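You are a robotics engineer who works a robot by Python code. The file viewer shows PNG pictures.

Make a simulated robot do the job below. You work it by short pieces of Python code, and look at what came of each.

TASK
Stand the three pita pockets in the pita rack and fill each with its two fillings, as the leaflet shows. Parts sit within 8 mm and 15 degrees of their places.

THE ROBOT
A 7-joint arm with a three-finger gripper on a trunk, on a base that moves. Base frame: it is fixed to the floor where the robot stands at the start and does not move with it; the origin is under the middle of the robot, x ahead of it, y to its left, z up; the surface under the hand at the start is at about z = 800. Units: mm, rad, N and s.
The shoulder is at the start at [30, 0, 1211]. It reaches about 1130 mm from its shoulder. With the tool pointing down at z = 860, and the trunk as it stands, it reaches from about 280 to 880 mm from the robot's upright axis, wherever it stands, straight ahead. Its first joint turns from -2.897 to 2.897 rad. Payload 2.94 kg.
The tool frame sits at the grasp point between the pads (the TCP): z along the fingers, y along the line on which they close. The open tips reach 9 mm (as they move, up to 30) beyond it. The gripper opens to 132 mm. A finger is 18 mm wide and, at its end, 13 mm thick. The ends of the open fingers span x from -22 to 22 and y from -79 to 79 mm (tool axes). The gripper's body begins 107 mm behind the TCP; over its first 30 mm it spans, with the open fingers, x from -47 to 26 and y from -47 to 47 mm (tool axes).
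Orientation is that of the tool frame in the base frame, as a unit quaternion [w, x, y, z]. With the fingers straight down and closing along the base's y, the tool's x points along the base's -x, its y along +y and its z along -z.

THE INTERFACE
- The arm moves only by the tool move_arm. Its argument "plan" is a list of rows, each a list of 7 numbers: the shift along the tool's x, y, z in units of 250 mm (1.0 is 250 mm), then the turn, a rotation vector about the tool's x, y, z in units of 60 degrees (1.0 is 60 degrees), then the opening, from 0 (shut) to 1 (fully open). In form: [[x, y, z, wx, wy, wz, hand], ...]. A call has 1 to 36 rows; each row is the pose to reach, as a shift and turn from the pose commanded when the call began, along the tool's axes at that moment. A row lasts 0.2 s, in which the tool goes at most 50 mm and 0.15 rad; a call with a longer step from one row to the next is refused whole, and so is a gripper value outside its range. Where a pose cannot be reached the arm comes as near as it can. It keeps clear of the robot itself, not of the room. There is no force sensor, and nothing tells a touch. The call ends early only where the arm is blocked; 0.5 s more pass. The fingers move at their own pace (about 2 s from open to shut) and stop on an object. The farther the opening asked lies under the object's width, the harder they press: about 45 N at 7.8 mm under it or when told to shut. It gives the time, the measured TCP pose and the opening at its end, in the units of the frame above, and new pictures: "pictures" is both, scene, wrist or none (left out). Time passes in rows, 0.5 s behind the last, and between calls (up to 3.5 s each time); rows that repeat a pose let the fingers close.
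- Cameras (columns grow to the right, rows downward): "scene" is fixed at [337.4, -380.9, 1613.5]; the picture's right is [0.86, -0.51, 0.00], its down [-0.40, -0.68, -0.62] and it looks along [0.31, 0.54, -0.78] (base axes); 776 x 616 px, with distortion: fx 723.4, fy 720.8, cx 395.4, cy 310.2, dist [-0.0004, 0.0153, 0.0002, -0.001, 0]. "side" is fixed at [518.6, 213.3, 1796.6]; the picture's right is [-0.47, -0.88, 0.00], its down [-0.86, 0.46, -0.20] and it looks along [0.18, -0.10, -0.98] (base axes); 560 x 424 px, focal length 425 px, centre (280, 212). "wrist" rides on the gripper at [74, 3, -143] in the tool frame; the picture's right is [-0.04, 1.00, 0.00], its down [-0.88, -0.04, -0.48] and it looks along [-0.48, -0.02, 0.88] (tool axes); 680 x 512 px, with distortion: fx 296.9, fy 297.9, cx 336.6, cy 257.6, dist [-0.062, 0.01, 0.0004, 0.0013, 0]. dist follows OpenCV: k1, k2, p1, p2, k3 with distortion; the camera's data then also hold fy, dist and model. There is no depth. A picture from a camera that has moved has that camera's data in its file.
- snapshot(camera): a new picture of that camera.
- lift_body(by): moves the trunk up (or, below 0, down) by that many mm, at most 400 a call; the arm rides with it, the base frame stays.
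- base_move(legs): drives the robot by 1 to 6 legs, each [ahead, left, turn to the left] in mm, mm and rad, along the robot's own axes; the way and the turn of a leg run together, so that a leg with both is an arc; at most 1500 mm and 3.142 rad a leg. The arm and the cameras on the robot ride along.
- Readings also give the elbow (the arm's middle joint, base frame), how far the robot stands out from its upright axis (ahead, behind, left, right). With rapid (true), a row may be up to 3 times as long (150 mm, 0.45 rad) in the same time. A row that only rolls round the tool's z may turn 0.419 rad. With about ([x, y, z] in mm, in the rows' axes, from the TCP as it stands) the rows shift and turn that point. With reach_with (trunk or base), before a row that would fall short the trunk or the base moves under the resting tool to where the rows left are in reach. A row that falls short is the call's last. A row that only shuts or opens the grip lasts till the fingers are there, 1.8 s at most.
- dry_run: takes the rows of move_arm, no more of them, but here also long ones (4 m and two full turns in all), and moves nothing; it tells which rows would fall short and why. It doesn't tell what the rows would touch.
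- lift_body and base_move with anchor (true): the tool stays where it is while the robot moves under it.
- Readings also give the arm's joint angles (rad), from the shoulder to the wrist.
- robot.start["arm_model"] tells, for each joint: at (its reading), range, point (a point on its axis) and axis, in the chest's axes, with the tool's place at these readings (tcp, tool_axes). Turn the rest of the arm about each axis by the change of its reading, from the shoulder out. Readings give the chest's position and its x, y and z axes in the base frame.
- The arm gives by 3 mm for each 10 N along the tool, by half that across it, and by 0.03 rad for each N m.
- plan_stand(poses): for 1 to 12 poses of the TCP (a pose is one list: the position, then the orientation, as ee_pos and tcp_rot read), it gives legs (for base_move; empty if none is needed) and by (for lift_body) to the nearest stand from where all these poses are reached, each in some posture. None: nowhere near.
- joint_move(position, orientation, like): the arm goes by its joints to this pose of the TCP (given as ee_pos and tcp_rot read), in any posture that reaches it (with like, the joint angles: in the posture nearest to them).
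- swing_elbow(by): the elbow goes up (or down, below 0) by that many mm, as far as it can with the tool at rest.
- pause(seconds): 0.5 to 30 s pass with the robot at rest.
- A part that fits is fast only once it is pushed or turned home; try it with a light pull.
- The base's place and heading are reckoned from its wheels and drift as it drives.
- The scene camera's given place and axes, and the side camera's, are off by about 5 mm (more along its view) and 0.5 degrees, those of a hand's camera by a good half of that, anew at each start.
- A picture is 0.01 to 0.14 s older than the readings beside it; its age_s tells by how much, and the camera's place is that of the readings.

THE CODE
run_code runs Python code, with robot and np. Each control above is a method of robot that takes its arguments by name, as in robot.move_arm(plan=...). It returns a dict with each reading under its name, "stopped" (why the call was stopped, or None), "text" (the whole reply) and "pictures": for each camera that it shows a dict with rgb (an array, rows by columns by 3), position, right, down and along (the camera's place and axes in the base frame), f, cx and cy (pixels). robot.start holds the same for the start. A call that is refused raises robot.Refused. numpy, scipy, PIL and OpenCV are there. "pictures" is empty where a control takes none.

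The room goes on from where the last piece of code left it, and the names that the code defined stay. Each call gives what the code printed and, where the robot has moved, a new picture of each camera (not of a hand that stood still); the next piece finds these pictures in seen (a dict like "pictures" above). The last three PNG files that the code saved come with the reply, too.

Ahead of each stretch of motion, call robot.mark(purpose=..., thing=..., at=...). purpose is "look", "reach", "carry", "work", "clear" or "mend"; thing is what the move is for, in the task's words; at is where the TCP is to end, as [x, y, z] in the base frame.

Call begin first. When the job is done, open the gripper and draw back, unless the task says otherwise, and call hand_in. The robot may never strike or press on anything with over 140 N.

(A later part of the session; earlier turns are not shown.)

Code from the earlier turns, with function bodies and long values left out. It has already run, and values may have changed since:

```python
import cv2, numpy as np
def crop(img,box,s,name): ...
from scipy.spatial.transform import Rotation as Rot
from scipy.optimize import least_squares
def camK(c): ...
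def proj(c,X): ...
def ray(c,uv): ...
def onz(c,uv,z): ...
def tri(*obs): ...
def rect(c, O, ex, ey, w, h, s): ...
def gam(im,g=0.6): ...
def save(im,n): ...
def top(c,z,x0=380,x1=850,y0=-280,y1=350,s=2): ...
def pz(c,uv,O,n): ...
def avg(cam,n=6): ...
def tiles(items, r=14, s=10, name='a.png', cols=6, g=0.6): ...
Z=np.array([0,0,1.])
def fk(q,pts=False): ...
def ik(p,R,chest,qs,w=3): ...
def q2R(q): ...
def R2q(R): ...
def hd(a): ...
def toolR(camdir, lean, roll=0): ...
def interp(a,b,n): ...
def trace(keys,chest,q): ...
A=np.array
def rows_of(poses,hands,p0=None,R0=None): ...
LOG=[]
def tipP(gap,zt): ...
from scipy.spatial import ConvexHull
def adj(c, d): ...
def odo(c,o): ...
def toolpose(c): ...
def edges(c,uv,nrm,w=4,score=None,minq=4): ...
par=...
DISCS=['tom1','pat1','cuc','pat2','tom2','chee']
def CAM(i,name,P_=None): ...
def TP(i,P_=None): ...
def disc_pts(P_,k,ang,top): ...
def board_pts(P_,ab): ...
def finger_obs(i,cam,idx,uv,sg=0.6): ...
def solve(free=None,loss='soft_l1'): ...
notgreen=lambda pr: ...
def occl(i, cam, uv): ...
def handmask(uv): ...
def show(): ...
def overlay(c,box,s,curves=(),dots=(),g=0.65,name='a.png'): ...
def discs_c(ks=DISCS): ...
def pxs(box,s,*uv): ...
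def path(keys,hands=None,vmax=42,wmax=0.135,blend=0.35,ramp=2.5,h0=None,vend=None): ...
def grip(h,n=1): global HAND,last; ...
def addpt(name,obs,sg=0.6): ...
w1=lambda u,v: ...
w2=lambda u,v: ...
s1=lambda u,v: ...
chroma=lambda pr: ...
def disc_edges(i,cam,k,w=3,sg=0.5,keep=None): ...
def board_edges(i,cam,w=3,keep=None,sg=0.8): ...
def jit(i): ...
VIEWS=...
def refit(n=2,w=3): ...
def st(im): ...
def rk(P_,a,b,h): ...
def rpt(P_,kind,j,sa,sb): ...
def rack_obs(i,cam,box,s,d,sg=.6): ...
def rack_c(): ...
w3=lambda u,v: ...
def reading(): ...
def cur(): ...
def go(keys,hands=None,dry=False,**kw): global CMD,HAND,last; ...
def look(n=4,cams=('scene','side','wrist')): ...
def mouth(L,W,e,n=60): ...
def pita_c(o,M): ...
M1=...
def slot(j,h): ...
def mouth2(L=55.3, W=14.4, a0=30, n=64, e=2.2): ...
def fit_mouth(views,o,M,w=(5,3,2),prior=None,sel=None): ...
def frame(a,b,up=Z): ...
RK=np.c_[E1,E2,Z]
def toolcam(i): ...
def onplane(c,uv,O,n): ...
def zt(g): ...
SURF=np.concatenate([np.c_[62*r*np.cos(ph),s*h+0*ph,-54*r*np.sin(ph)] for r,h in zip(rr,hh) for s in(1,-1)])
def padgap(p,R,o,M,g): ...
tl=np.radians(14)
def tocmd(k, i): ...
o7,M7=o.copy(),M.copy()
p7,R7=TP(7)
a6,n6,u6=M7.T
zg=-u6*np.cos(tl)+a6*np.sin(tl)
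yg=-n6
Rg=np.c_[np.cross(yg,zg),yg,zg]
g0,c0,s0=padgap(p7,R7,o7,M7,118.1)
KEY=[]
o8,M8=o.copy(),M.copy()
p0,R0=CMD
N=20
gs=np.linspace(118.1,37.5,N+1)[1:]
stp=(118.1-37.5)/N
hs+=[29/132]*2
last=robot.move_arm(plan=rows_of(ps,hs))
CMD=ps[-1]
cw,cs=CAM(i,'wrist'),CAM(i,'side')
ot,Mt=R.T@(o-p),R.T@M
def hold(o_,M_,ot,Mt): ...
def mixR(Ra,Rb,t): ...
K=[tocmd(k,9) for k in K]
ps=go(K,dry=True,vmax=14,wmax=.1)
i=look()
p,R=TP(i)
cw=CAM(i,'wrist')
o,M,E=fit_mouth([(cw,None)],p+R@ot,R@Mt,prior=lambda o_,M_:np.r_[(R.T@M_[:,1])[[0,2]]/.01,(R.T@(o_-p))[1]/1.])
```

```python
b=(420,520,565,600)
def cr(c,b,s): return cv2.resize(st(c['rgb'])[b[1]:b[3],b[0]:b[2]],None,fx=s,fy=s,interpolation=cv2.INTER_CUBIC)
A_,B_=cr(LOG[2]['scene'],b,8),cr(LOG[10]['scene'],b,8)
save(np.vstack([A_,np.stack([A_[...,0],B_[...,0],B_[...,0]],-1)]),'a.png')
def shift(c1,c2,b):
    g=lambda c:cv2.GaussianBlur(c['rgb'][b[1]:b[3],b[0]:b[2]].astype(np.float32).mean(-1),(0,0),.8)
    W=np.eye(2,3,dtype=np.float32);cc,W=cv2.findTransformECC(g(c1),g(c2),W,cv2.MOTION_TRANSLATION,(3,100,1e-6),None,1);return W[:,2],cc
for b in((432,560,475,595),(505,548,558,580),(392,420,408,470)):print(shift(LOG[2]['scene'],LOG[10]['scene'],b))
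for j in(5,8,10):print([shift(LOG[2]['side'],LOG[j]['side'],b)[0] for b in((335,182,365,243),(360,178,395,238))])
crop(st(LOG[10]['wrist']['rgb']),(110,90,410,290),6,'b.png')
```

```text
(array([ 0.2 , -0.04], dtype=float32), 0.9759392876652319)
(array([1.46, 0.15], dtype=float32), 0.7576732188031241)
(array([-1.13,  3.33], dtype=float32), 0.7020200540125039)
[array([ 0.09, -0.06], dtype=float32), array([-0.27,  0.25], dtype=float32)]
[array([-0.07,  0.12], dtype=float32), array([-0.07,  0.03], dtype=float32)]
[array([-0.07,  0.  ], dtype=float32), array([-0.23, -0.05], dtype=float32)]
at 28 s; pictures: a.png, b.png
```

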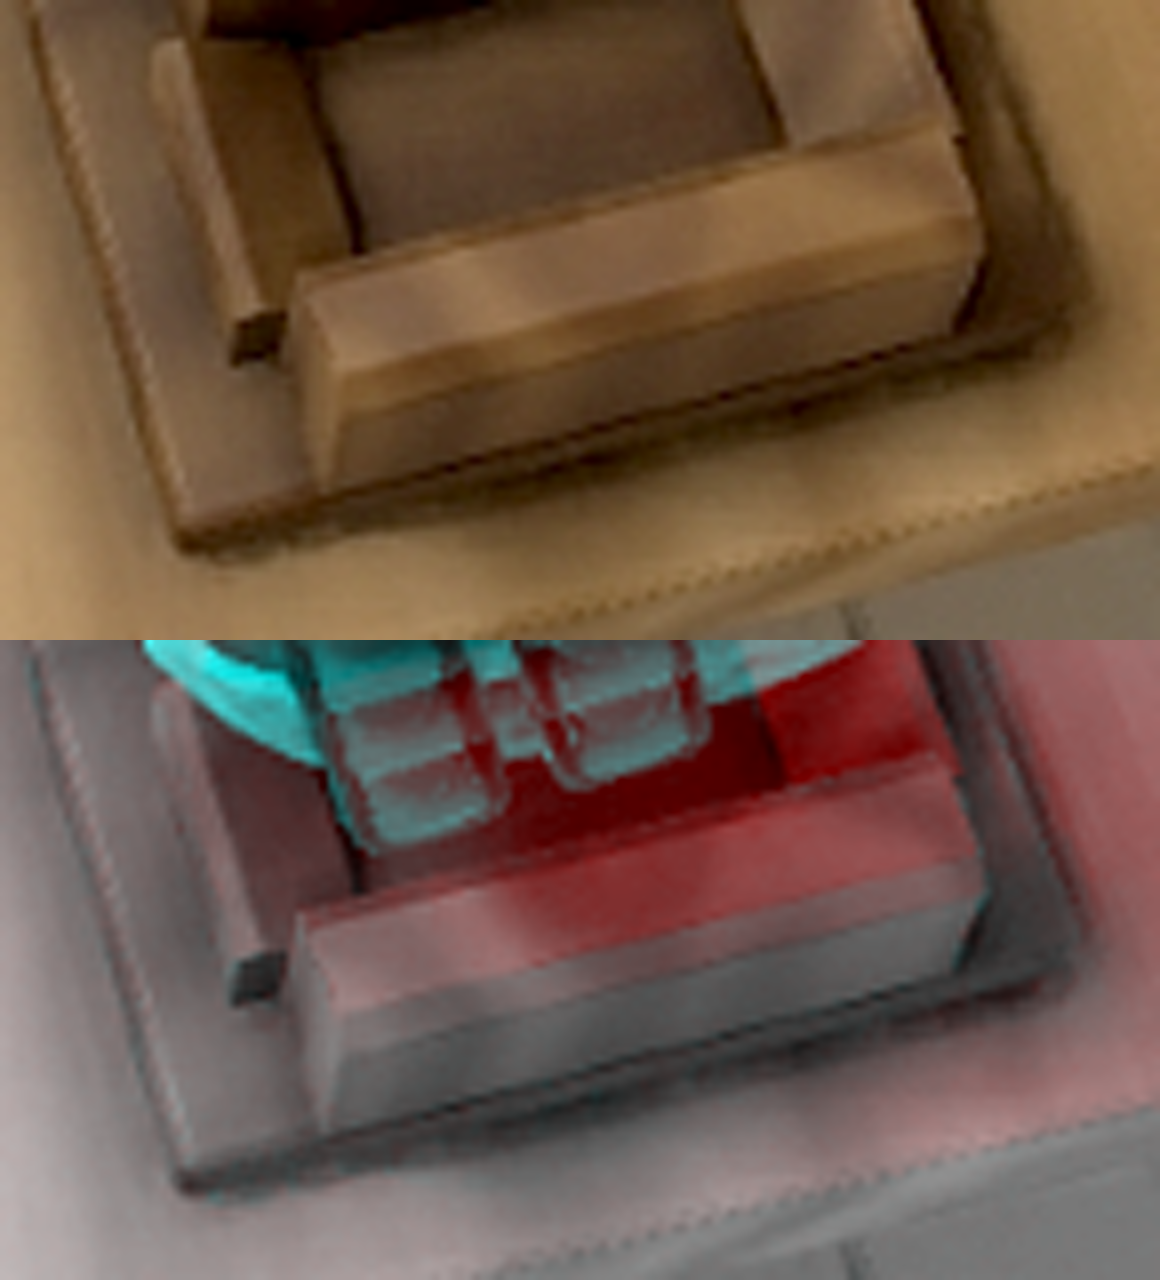

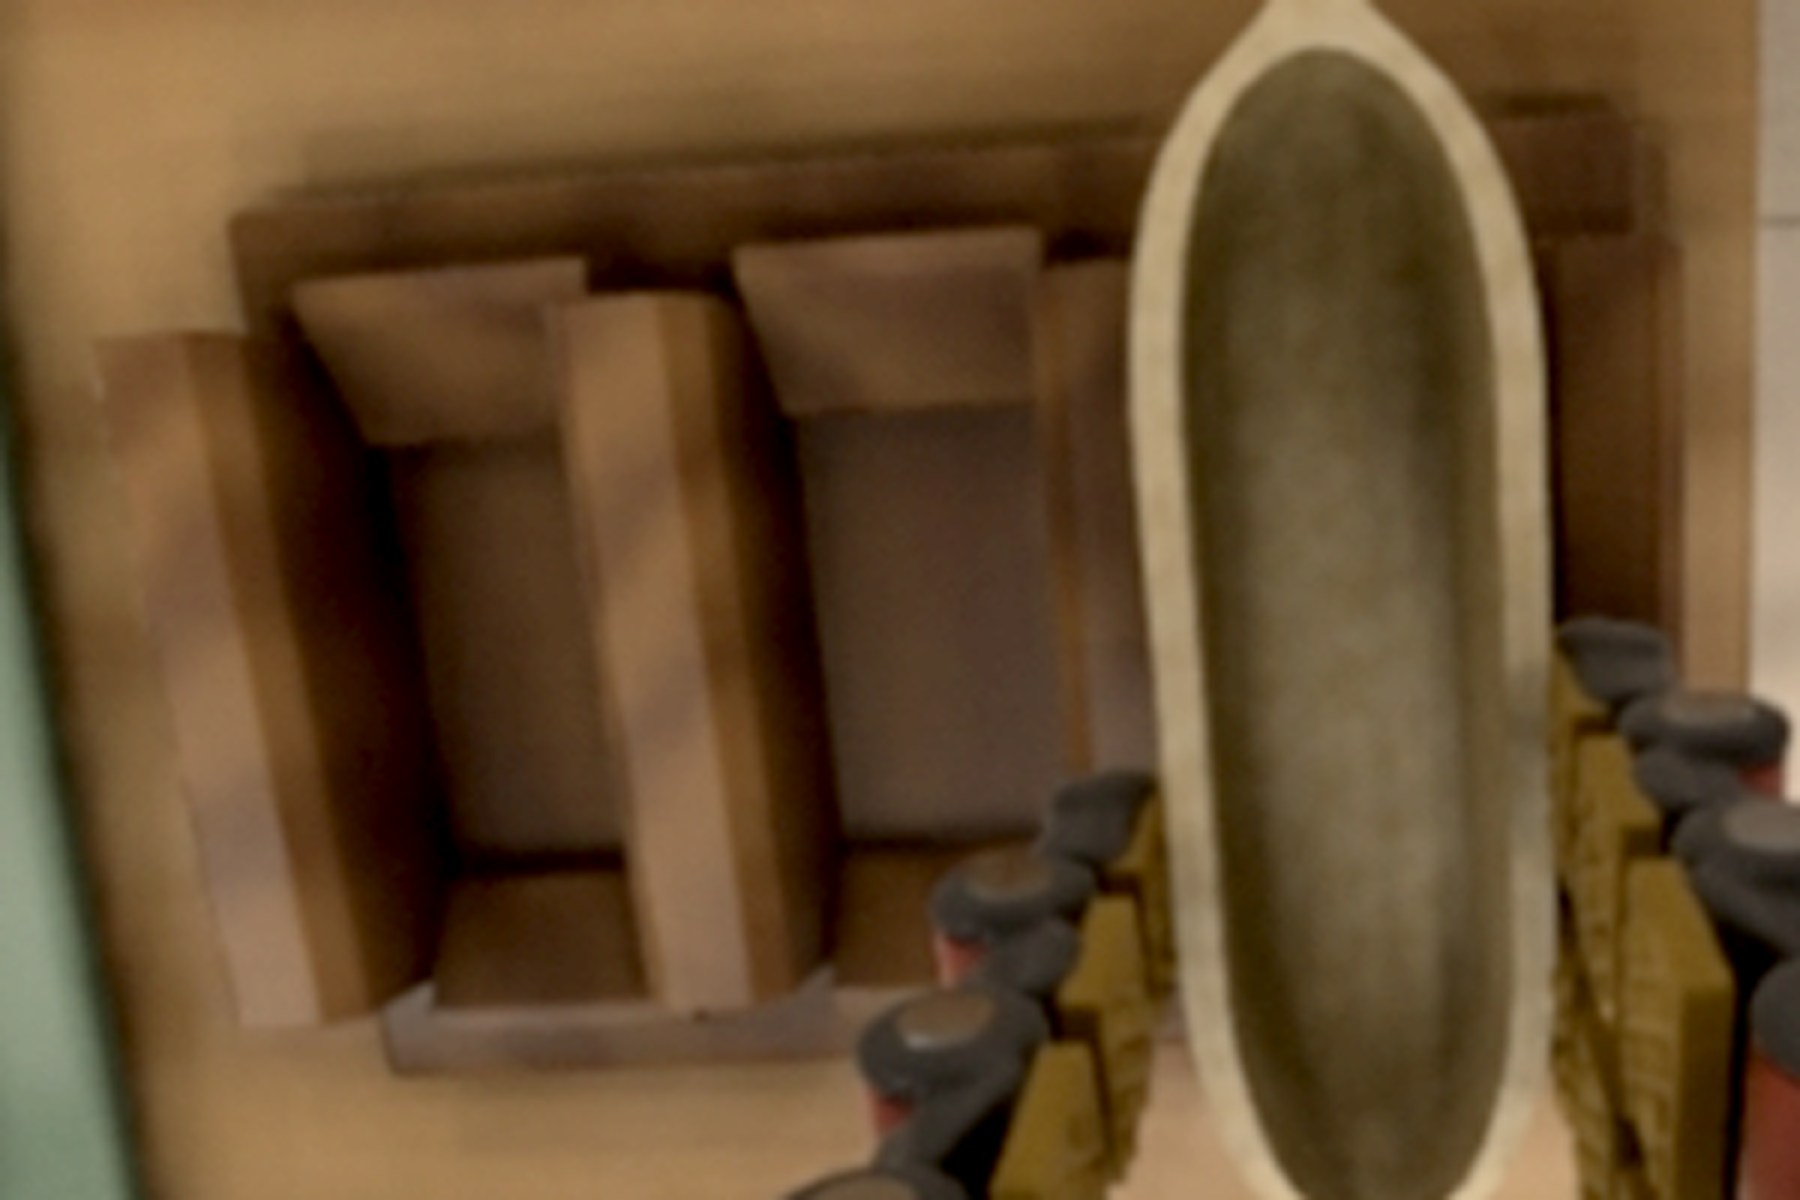

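```python
jit(10);jit(5)
rack_obs(10,'wrist',(110,90),6,{('t',0,1,1):(98,343),('t',0,1,-1):(185,333),('t',0,-1,1):(240,1026),('t',0,-1,-1):(322,1022),('t',1,1,1):(565,302),('t',1,1,-1):(657,293),('t',1,-1,1):(668,1012),('t',1,-1,-1):(752,1003),
('c',0,1,-1):(240,335),('c',0,-1,-1):(365,1015),('c',1,1,-1):(712,295),('t',3,1,-1):(1652,238),('b',0,1,1):(230,213),('b',0,-1,1):(390,1072),('b',0,1,-1):(1635,115),('f',0,1,1):(372,447),('f',1,1,1):(790,415)},.6)
rack_obs(5,'wrist',(170,130),5,{('t',0,-1,1):(611,137),('t',0,1,1):(1043,122),('t',0,-1,-1):(610,176),('t',0,1,-1):(1048,160),('t',1,-1,1):(594,349),('t',1,1,1):(1076,333),('t',3,1,-1):(1178,1040),('c',3,-1,-1):(543,1103),('b',0,-1,-1):(471,1152),('b',0,1,1):(1118,243)},.7)
VIEWS.append((10,'wrist',['tom1','pat2','chee'],lambda uv:uv[:,0]<170))
VIEWS.append((5,'wrist',['pat1','cuc','pat2','tom2','chee'],lambda uv:(uv[:,1]>62)&~((uv[:,0]>285)&(uv[:,0]<388)&(uv[:,1]>148))))
refit(2);show()
th=par['rack'][2];E1=A([np.cos(th),np.sin(th),0]);E2=A([-E1[1],E1[0],0]);RH=np.degrees(th);RK=np.c_[E1,E2,Z];print(RH)
p,R=TP(10);cw=CAM(10,'wrist');o,M,E=fit_mouth([(cw,None)],p+R@ot,R@Mt,prior=lambda o_,M_:np.r_[(R.T@M_[:,1])[[0,2]]/.01,(R.T@(o_-p))[1]/1.])
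ot,Mt=R.T@(o-p),R.T@M;print(RK.T@(o-slot(2,0)),RK.T@M)
print('finger corners below rim',[(Mt.T@(t-ot))[2].round(1) for t in tipP(37,zt(37))])
```

```text
0.6282596065312771
0.6212833113338555
scene [ 1.47  3.37  8.73  3.47  1.36 -2.49]
side [ 0.61  0.33 -0.19 -2.1  -2.8   0.17]
wrist [ 0.16  0.41 -1.85 -0.64 -0.63 -6.08]
odo [2.97 0.42 0.  ]
board [722.5  187.53  -0.35 317.66 357.42]
zb [809.64]
zt [8.12]
tom1 [586.57 105.03  26.04   8.11]
pat1 [639.79 187.59  25.85  13.16]
cuc [709.33 150.05  25.26   8.5 ]
pat2 [675.83  76.52  25.52  13.71]
tom2 [802.72 115.4   26.23   8.66]
chee [777.62  26.82  26.94  14.3 ]
tb [7.46]
p1a [609.85 259.5  828.43]
p1b [659.93 372.67 829.26]
sp1 [651.01 295.27 847.01]
sp2 [663.07 320.08 846.49]
sp3 [771.26 287.97 846.32]
sp4 [844.13 241.46 846.42]
sp5 [753.11 301.78 839.73]
j0 [ 0.01 -0.03  0.14  1.14 -0.37 -0.09]
j1 [ 0.01 -0.02 -0.02 -0.35  0.04  0.21]
j2 [-0.32  0.27 -0.04 -0.79  2.02  0.73]
rack [ 596.56 -113.04   -0.29]
rd [59.85 44.36  5.89 10.75 49.06 45.33 63.9  98.63 11.62 48.7  29.8  32.44
 20.33]
j3 [ 0.24 -0.18 -0.09 -0.97 -0.72 -0.56]
j10 [-0.24  0.2  -0.16  0.58  0.15 -0.38]
j5 [ 0.24  0.33  0.05  1.43 -0.03 -0.21]
-16.34804555383584
[ -0.72   1.54 103.19] [[ 1.   -0.01  0.  ]
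 [ 0.01  1.    0.  ]
 [-0.   -0.    1.  ]]
finger corners below rim [np.float64(-9.4), np.float64(-13.0), np.float64(-14.7), np.float64(-18.4), np.float64(-12.1), np.float64(-15.8)]
at 28 s; pictures: none, as the robot has not moved
```

```python
k=tocmd(hold(slot(2,69),RK,ot,Mt),10);k0=(k[0]+Z*22,k[1])
go([k0,k],vmax=9,ramp=2)
robot.mark(purpose='clear',thing='pita pocket',at=(k[0]+Z*40).tolist())
grip(50/132)
i=look();cw=CAM(i,'wrist')
o,M,E=fit_mouth([(cw,None)],slot(2,66),RK,prior=lambda o_,M_:A([(M_[:,1]@Z)/.03]))
print(RK.T@(o-slot(2,0)),RK.T@M)
overlay(cw,(60,0,490,330),4,pita_c(o,M)+rack_c(),[E[0]],name='a.png');
overlay(CAM(i,'scene'),(385,385,565,600),5,pita_c(o,M),name='b.png',g=.5);
```

```text
6 rows; stopped None pos [ 558.3 -165.8  883.9] err [ 2.11 -1.3   0.98] rot err mrad [-4.48  7.26 -1.52] gap 37.1 q [0.721, 0.202, 0.798, 1.834, 0.602, 0.141, 2.126] chest [161.2, 128.4, 1224.4]
gap 50.1 None [ 556.19 -164.5   882.92]
view 11 at rest [ 558.01 -164.71  884.61] off cmd [ 1.82 -0.2   1.7 ] [-1.63  9.07 -0.44]
[ 0.34 -0.44 62.27] [[ 1.    0.01  0.04]
 [-0.01  1.    0.  ]
 [-0.04 -0.    1.  ]]
at 31 s; pictures: scene, wrist, side, a.png, b.png
```

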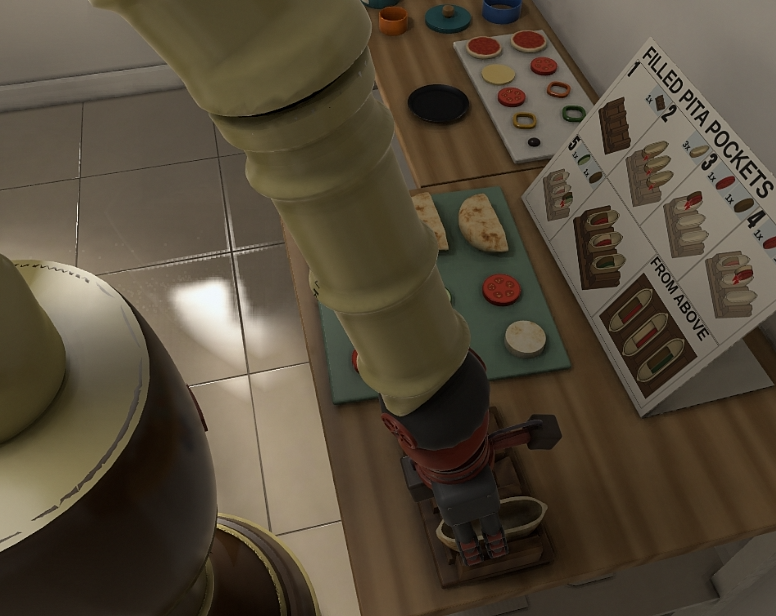

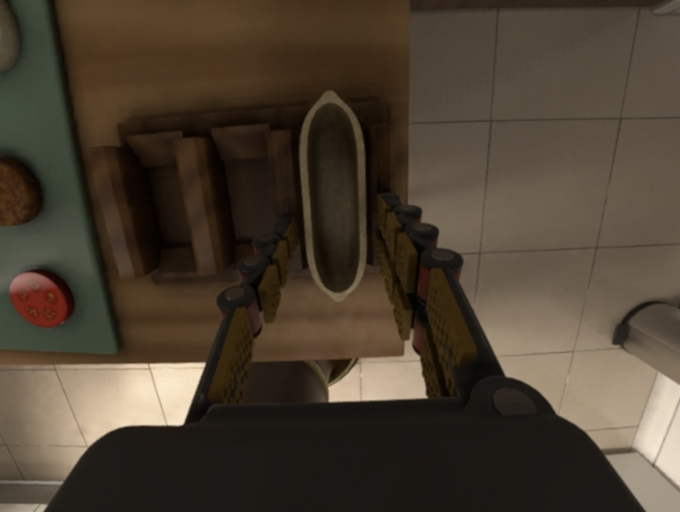

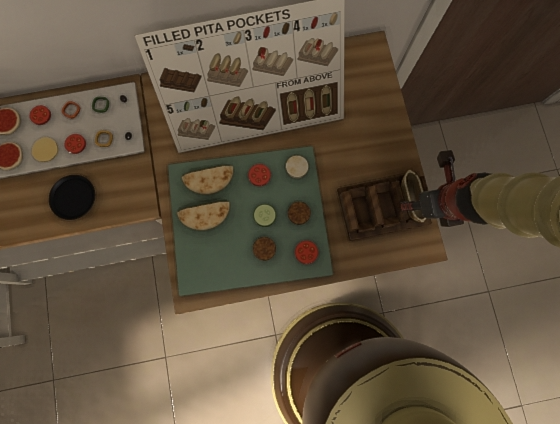

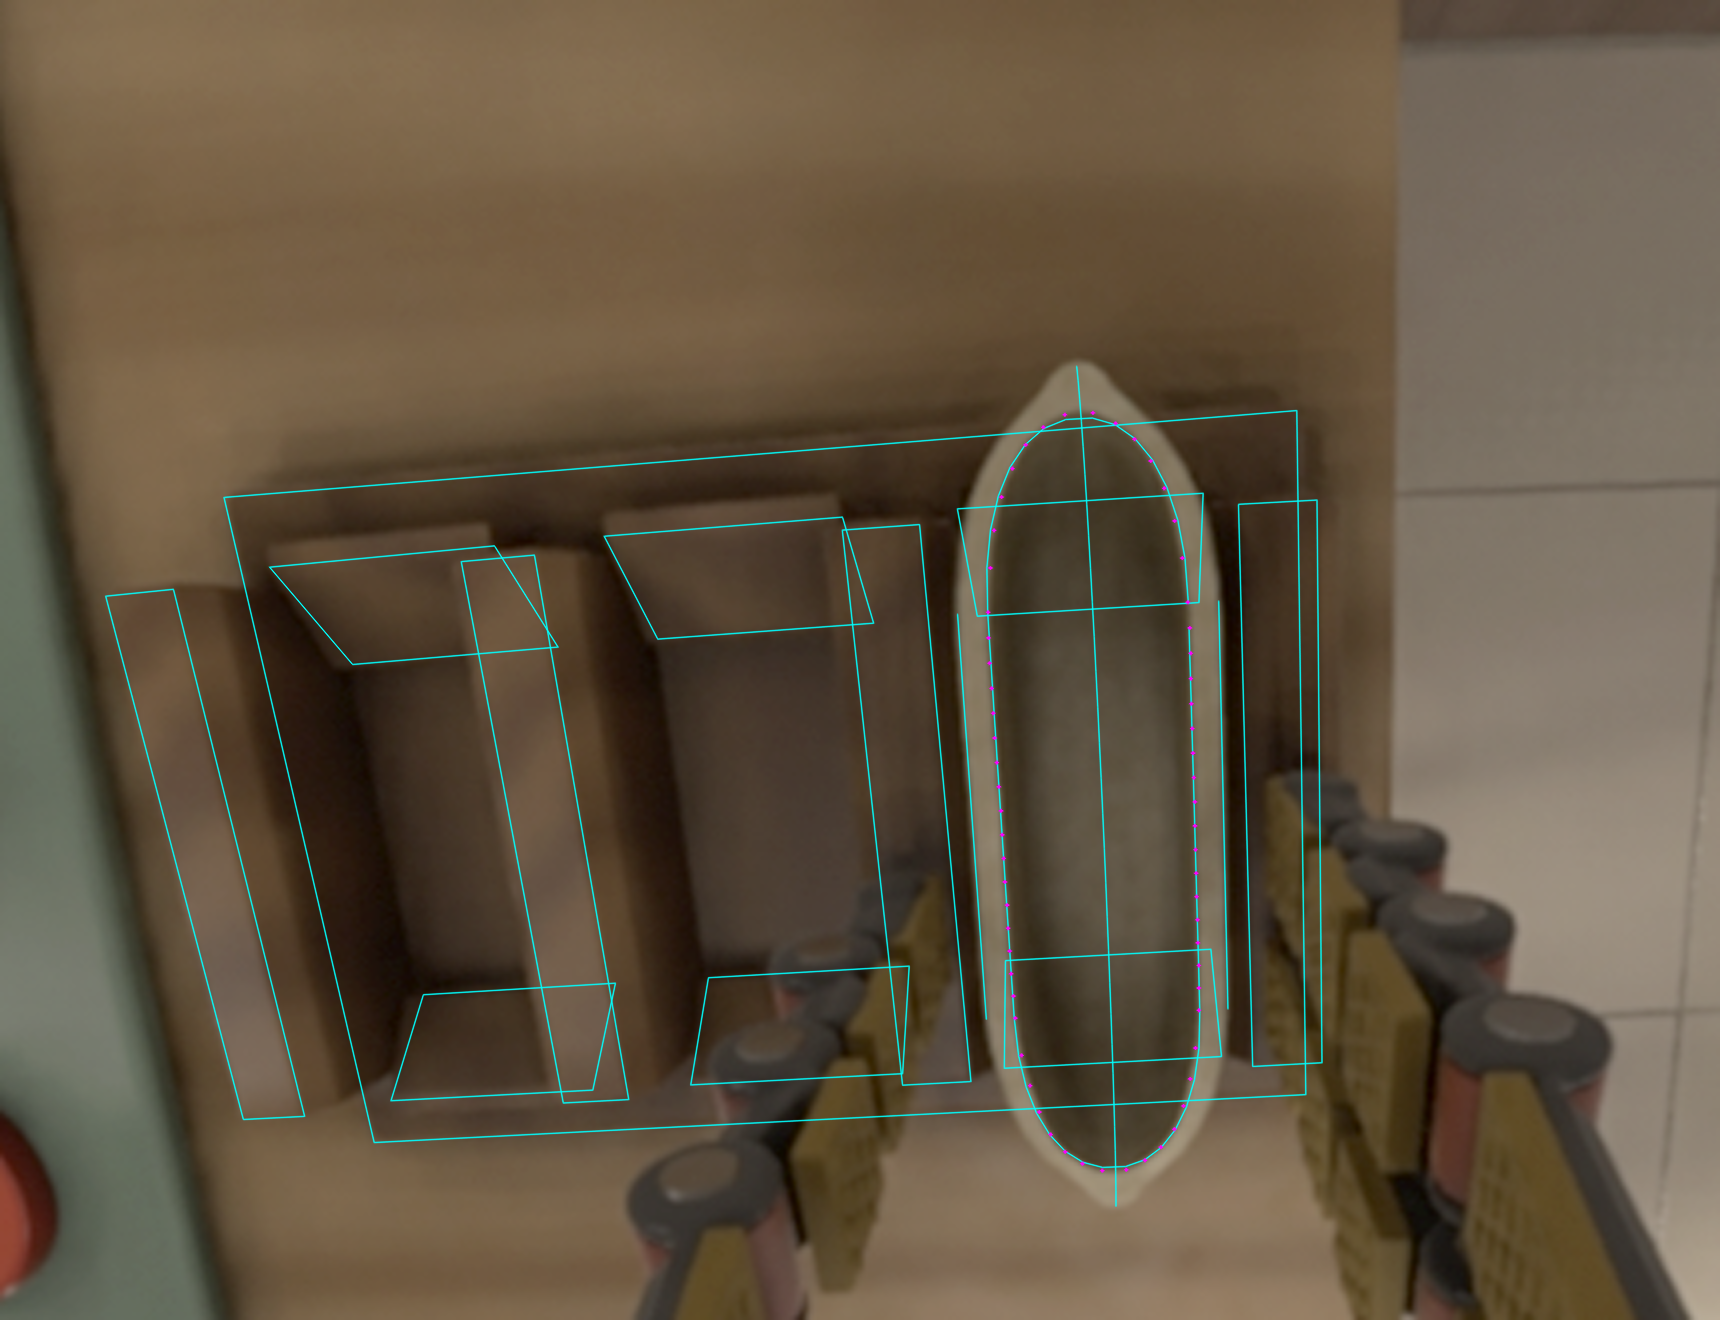

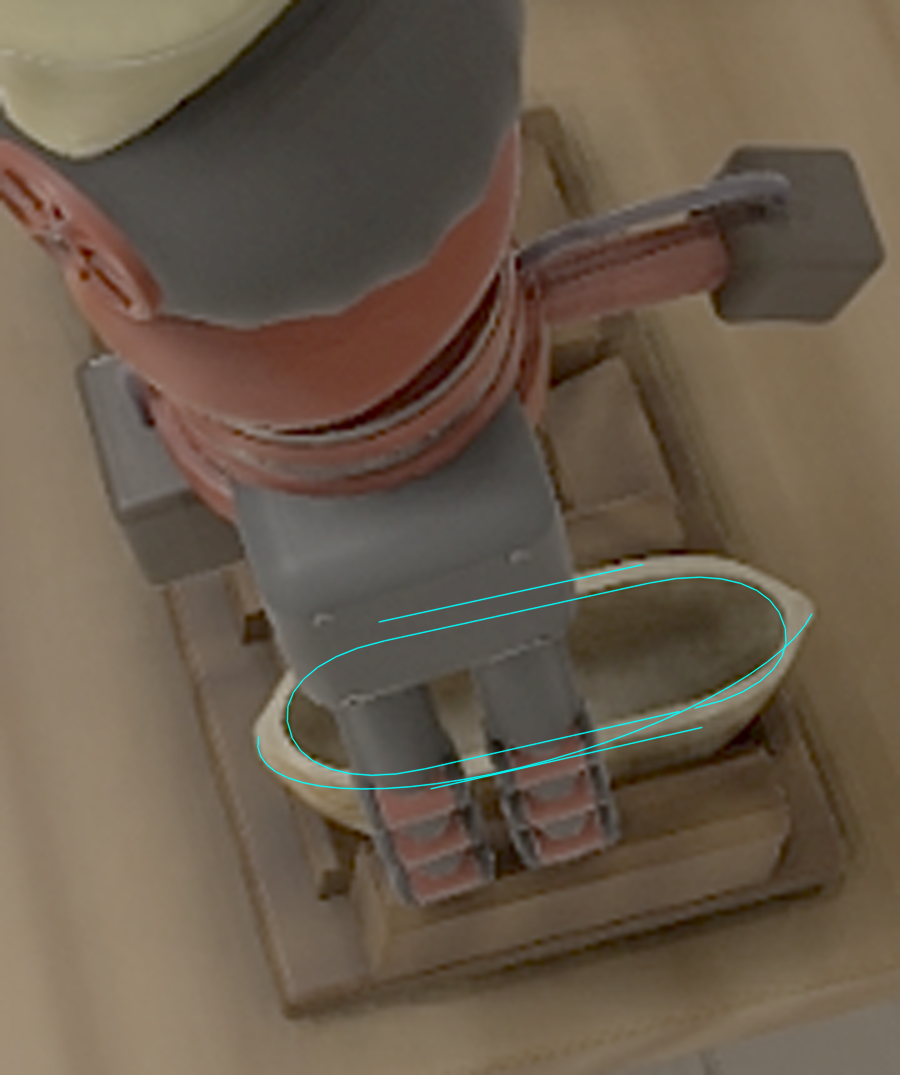

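```python
PIT={2:(o.copy(),M.copy())}
for k in('sp1','sp2'):print(k,M1.T@(par[k]-(par['p1a']+par['p1b'])/2))
# outline fit of a lying pita
def lying(x,y,t): 
    u=hd(t);a=np.cross(Z,u);return A([x,y,par['zb'][0]+18.9]),np.c_[a,np.cross(u,a),u]
def silh(c,o,M):
    X=o+SURF[::3]@M.T;uv=proj(c,X);h=ConvexHull(uv);return X[h.vertices],SURF[::3][h.vertices]
def fit_lying(x0,views,w=(4,2.5)):
    x0=A(x0,float)
    for ww in w:
        E=[]
        for c,keep in views:
            o,M=lying(*x0);X,S=silh(c,o,M);uv=proj(c,X);cl=np.r_[uv,uv[:1]];d=np.r_[0,np.cumsum(np.linalg.norm(np.diff(cl,axis=0),axis=1))];s=np.linspace(0,d[-1],70,endpoint=False)
            S=np.stack([np.interp(s,d,np.r_[S[:,j],S[0,j]]) for j in range(3)],1);uv=proj(c,o+S@M.T)
            t2=np.roll(uv,-1,0)-np.roll(uv,1,0);nr=np.c_[t2[:,1],-t2[:,0]];nr/=np.linalg.norm(nr,axis=1,keepdims=True);nr*=np.sign(((uv-uv.mean(0))*nr).sum(1))[:,None]
            e,ok=edges(c,uv,nr,ww,lambda pr:-pr[...,0],3)
            if keep is not None:ok&=keep(uv)
            E.append((c,S[ok],e[ok],nr[ok]))
        def f(x):
            o,M=lying(*x);return np.concatenate([((proj(c,o+S@M.T)-e)*nr).sum(1)/.5 for c,S,e,nr in E])
        x0=least_squares(f,x0,loss='soft_l1').x
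    return x0,[e for c,S,e,nr in E]
vs=[(CAM(1,'wrist'),None),(CAM(2,'scene'),None),(CAM(2,'side'),None)]
x2,E2_=fit_lying([792,270,-16],vs);x3,E3_=fit_lying([866,222,-15],vs);print(x2,x3)
overlay(vs[0][0],(270,180,410,300),8,[silh(vs[0][0],*lying(*x))[0] for x in(x2,x3)],[E2_[0],E3_[0]],name='a.png')
LB=[tri((CAM(2,'scene'),a),(CAM(2,'side'),b))[0] for a,b in(((650,37),(135.3,35)),((521.5,197),(178.5,152.5)),((642,417),(343.5,118.5)))]
ln=np.cross(LB[2]-LB[1],LB[0]-LB[1]);ln/=np.linalg.norm(ln);ln*=-np.sign(ln[0]);print(LB,ln)
def box(x,y,z): return A([[a,b,c] for a in x for b in y for c in z],float)
BODY=np.r_[box((-26,26),(-47,47),(-107,-175)),box((-47,-26),(-20,20),(-107,-165)),box((62,98),(-12,18),(-135,-172)),box((-40,40),(-40,40),(-230,-315))]
def clr(ps): return min(((p+BODY@R.T-LB[1])@ln).min() for p,R in ps),min((p+BODY@R.T)[:,2].min()-800.5 for p,R in ps)
def pita_grasp(x,al,tip=(-6.5,0,1.5)):
    o,M=lying(*x);R=toolR(x[2]+180,-al);return o-R@A(tip),R
for x,al in((x2,28),(x3,24)):
    g=pita_grasp(x,al);print(g[0],clr([g]),'lowest tip over board',min((g[0]+g[1]@t)[2] for t in tipP(122,zt(122)))-par['zb'][0])
g2=pita_grasp(x2,28);pre2=(g2[0]-g2[1][:,2]*25+Z*32,g2[1])
K=[(CMD[0]+Z*45+E2*5,mixR(CMD[1],toolR(60,-10),.12)),(A([680,60,965.]),toolR(80,-12)),pre2]
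ps=go(K,[.5,1,1],dry=True);print(clr(ps))
```

```text
sp1 [-12.52 -18.16 -23.17]
sp2 [ 15.05 -17.65 -24.17]
[791.4  269.18 -16.57] [864.01 222.66 -15.77]
[array([1092.13,  221.67, 1063.88]), array([949.42, 262.8 , 805.4 ]), array([ 837.64, -140.28,  804.67])] [-0.84  0.23  0.5 ]
[786.57 270.62 832.92] (np.float64(107.83180020244984), np.float64(104.82847035879456)) lowest tip over board 0.6181148682283037
[858.88 224.11 832.56] (np.float64(44.3764578112204), np.float64(110.68910293608201)) lowest tip over board 1.209133744095766
26 rows every row is in reach
(np.float64(124.5952810917009), np.float64(158.90216018026774))
at 31 s; pictures: scene, wrist, side, a.png
```

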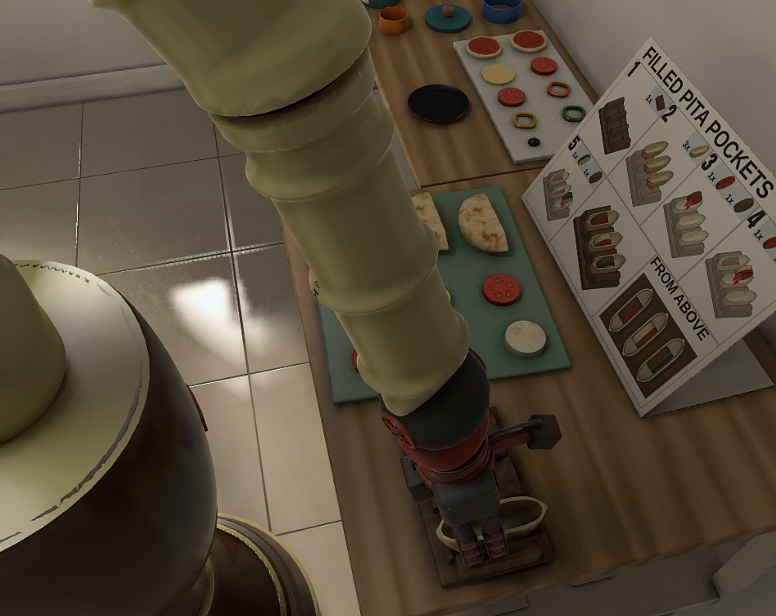

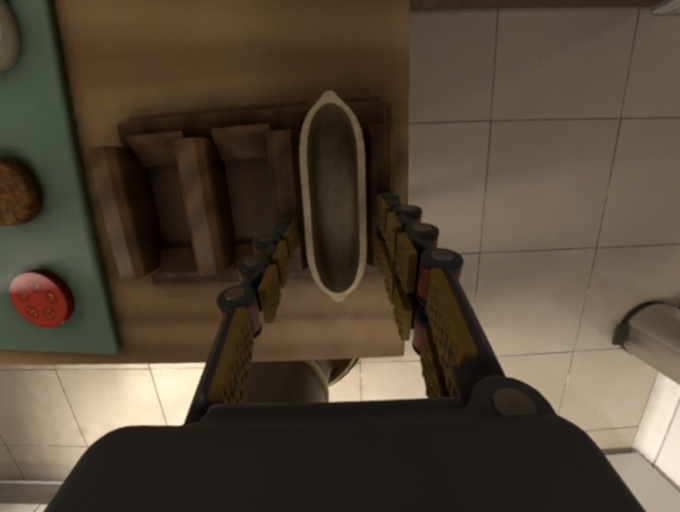

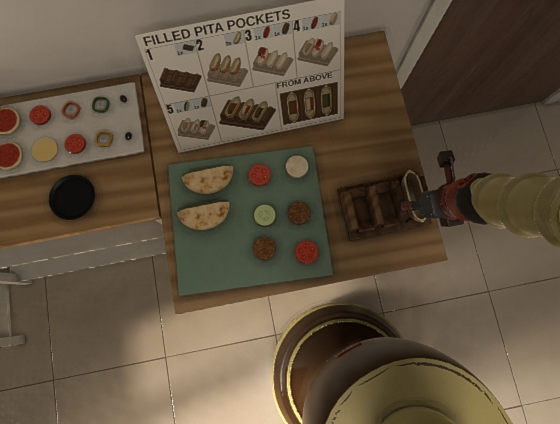

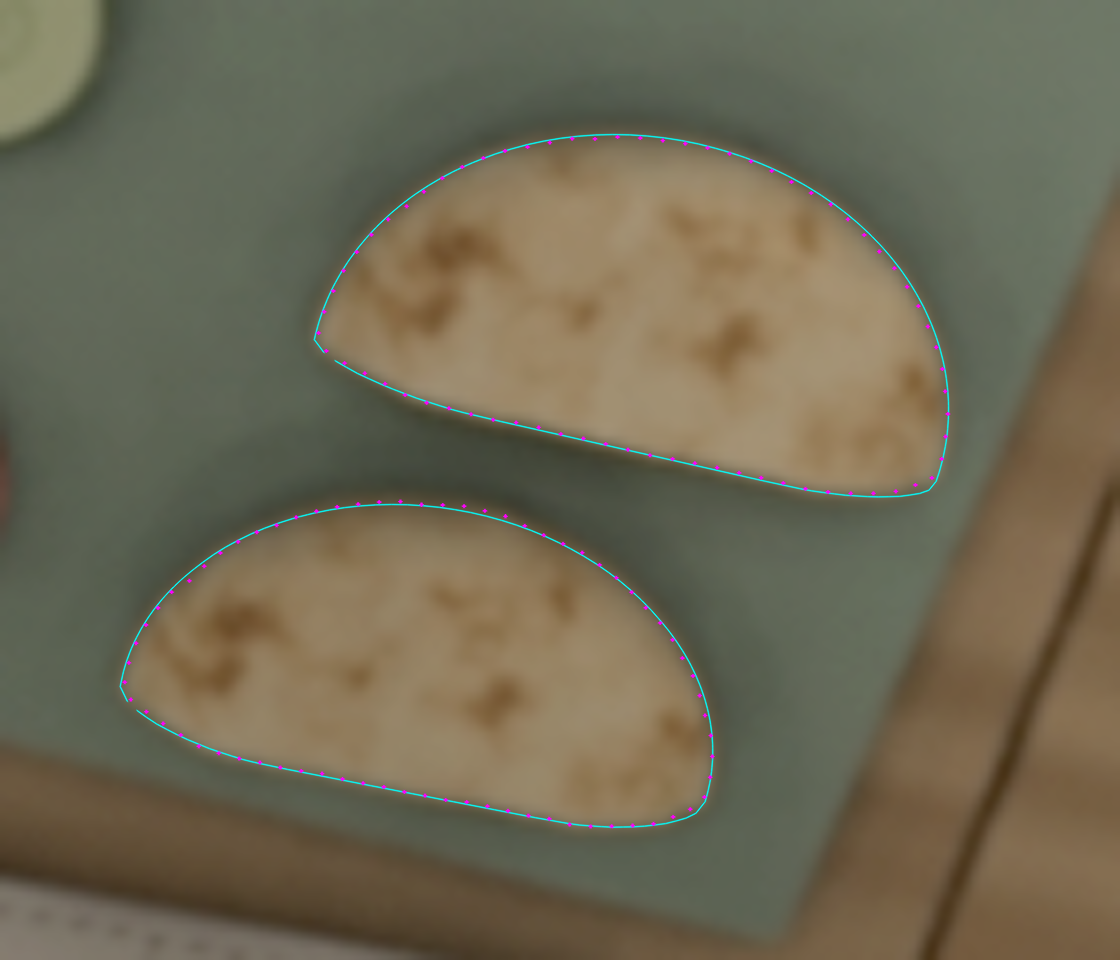

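```python
robot.mark(purpose='reach',thing='pita pocket',at=g2[0].tolist())
go(K,[.5,1,1],vmax=36)
i=look();cw=CAM(i,'wrist')
x2b,E=fit_lying(x2,[(cw,handmask)]);x3b,E3_=fit_lying(x3,[(cw,lambda uv:handmask(uv)&(uv[:,1]<395))]);print(x2,x2b,x3,x3b)
overlay(cw,(170,90,510,400),4,[silh(cw,*lying(*x))[0] for x in(x2b,x3b)]+discs_c(['tom2']),[E[0],E3_[0]],name='a.png');
```

```text
26 rows; stopped None pos [799.5 266.7 887.7] err [ 1.68 -0.57  0.71] rot err mrad [-2.65  4.1  -5.91] gap 132.1 q [-0.133, 0.881, 0.463, 0.965, 0.204, 1.285, 0.325] chest [165.7, 133.1, 1224.2]
view 12 at rest [799.69 266.09 886.79] off cmd [ 1.87 -1.18 -0.2 ] [-1.25  3.58 -7.24]
[791.4  269.18 -16.57] [791.14 269.24 -16.41] [864.01 222.66 -15.77] [864.57 222.58 -15.53]
at 37 s; pictures: scene, wrist, side, a.png
```

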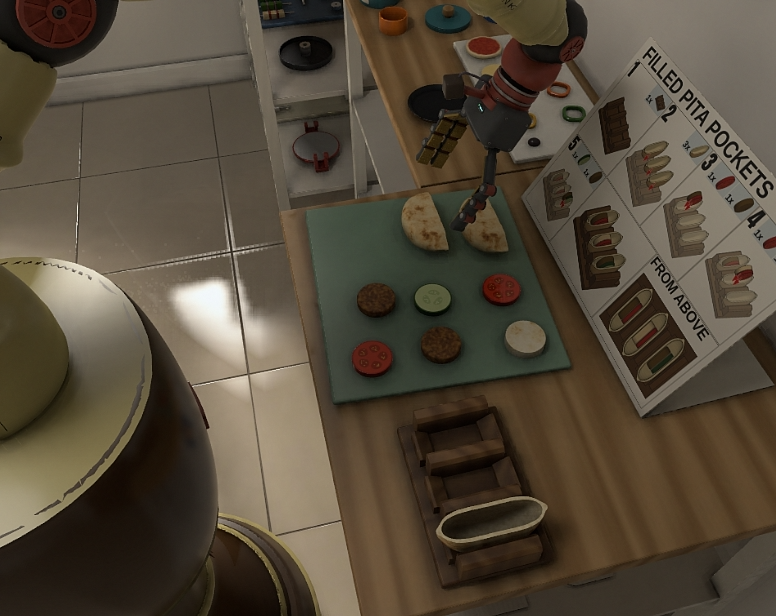

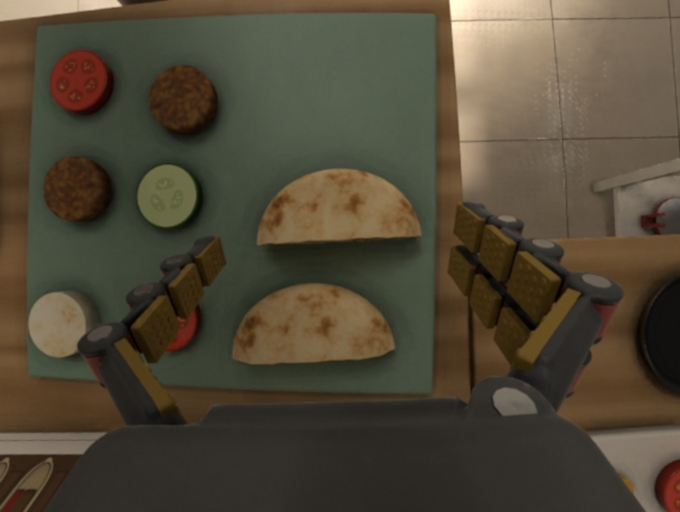

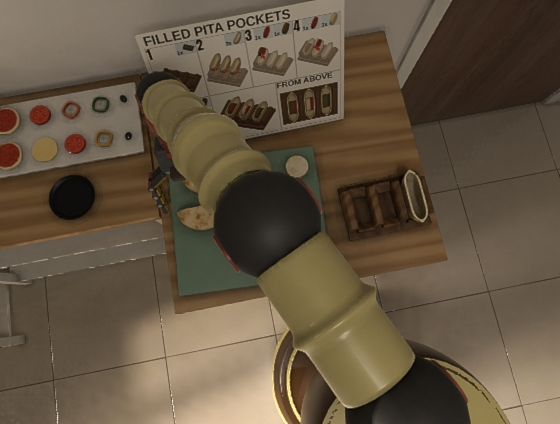

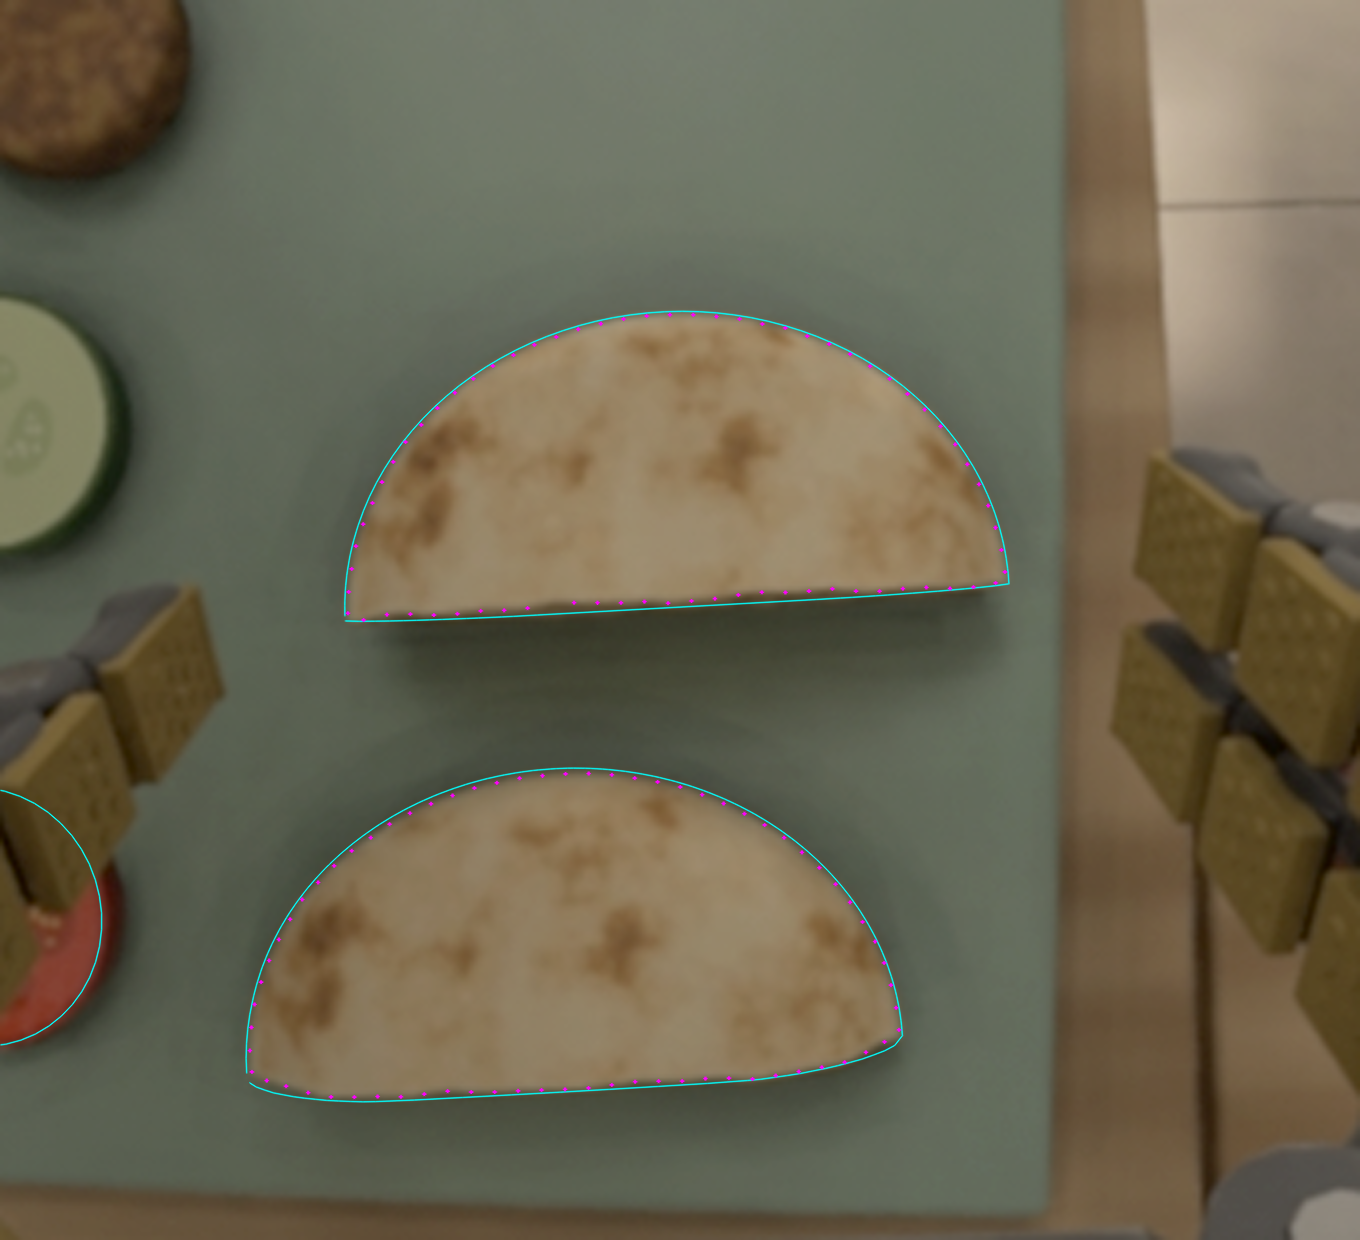

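```python
jit(12);VIEWS.append((12,'wrist',['tom1','pat1','cuc','pat2','chee'],lambda uv:handmask(uv)|((uv[:,0]<78)&(uv[:,1]<375))))
refit(1);print(par['zb'],par['zt'],[par[k] for k in DISCS])
cw=CAM(12,'wrist')
x2,E=fit_lying(x2b,[(cw,handmask)]);x3,_=fit_lying(x3b,[(cw,lambda uv:handmask(uv)&(uv[:,1]<395))])
g2=pita_grasp(x2,28,(-7.0,0,3.3))
go([tocmd(g2,12)],vmax=18,ramp=2)
i=look();p,R=TP(i);o,M=lying(*x2);print([R.T@(o+M[:,0]*s*61.6-M[:,2]*.6-p) for s in(1,-1)])
crop(gam(LOG[i]['wrist']['rgb'],.7),(170,130,510,330),5,'a.png')
```

```text
0.6400443091534491
[809.39] [8.11] [array([586.43, 105.22,  26.11,   8.32]), array([639.46, 187.58,  25.7 ,  13.99]), array([709.27, 150.04,  25.25,   8.68]), array([675.63,  76.39,  25.4 ,  14.28]), array([802.69, 115.39,  26.23,   8.77]), array([777.58,  26.8 ,  26.94,  14.43])]
6 rows; stopped None pos [785.3 270.2 833.6] err [ 0.85 -1.61 -0.26] rot err mrad [-2.72  3.21 -5.89] gap 132.1 q [-0.145, 0.93, 0.496, 0.963, 0.211, 1.201, 0.309] chest [165.8, 133.3, 1224.2]
view 13 at rest [785.3  272.17 834.08] off cmd [0.85 0.36 0.22] [-1.81  2.88 -4.11]
[array([-7.6 , 60.48,  2.52]), array([ -7.39, -62.72,   2.64])]
at 38 s; pictures: scene, wrist, side, a.png
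```

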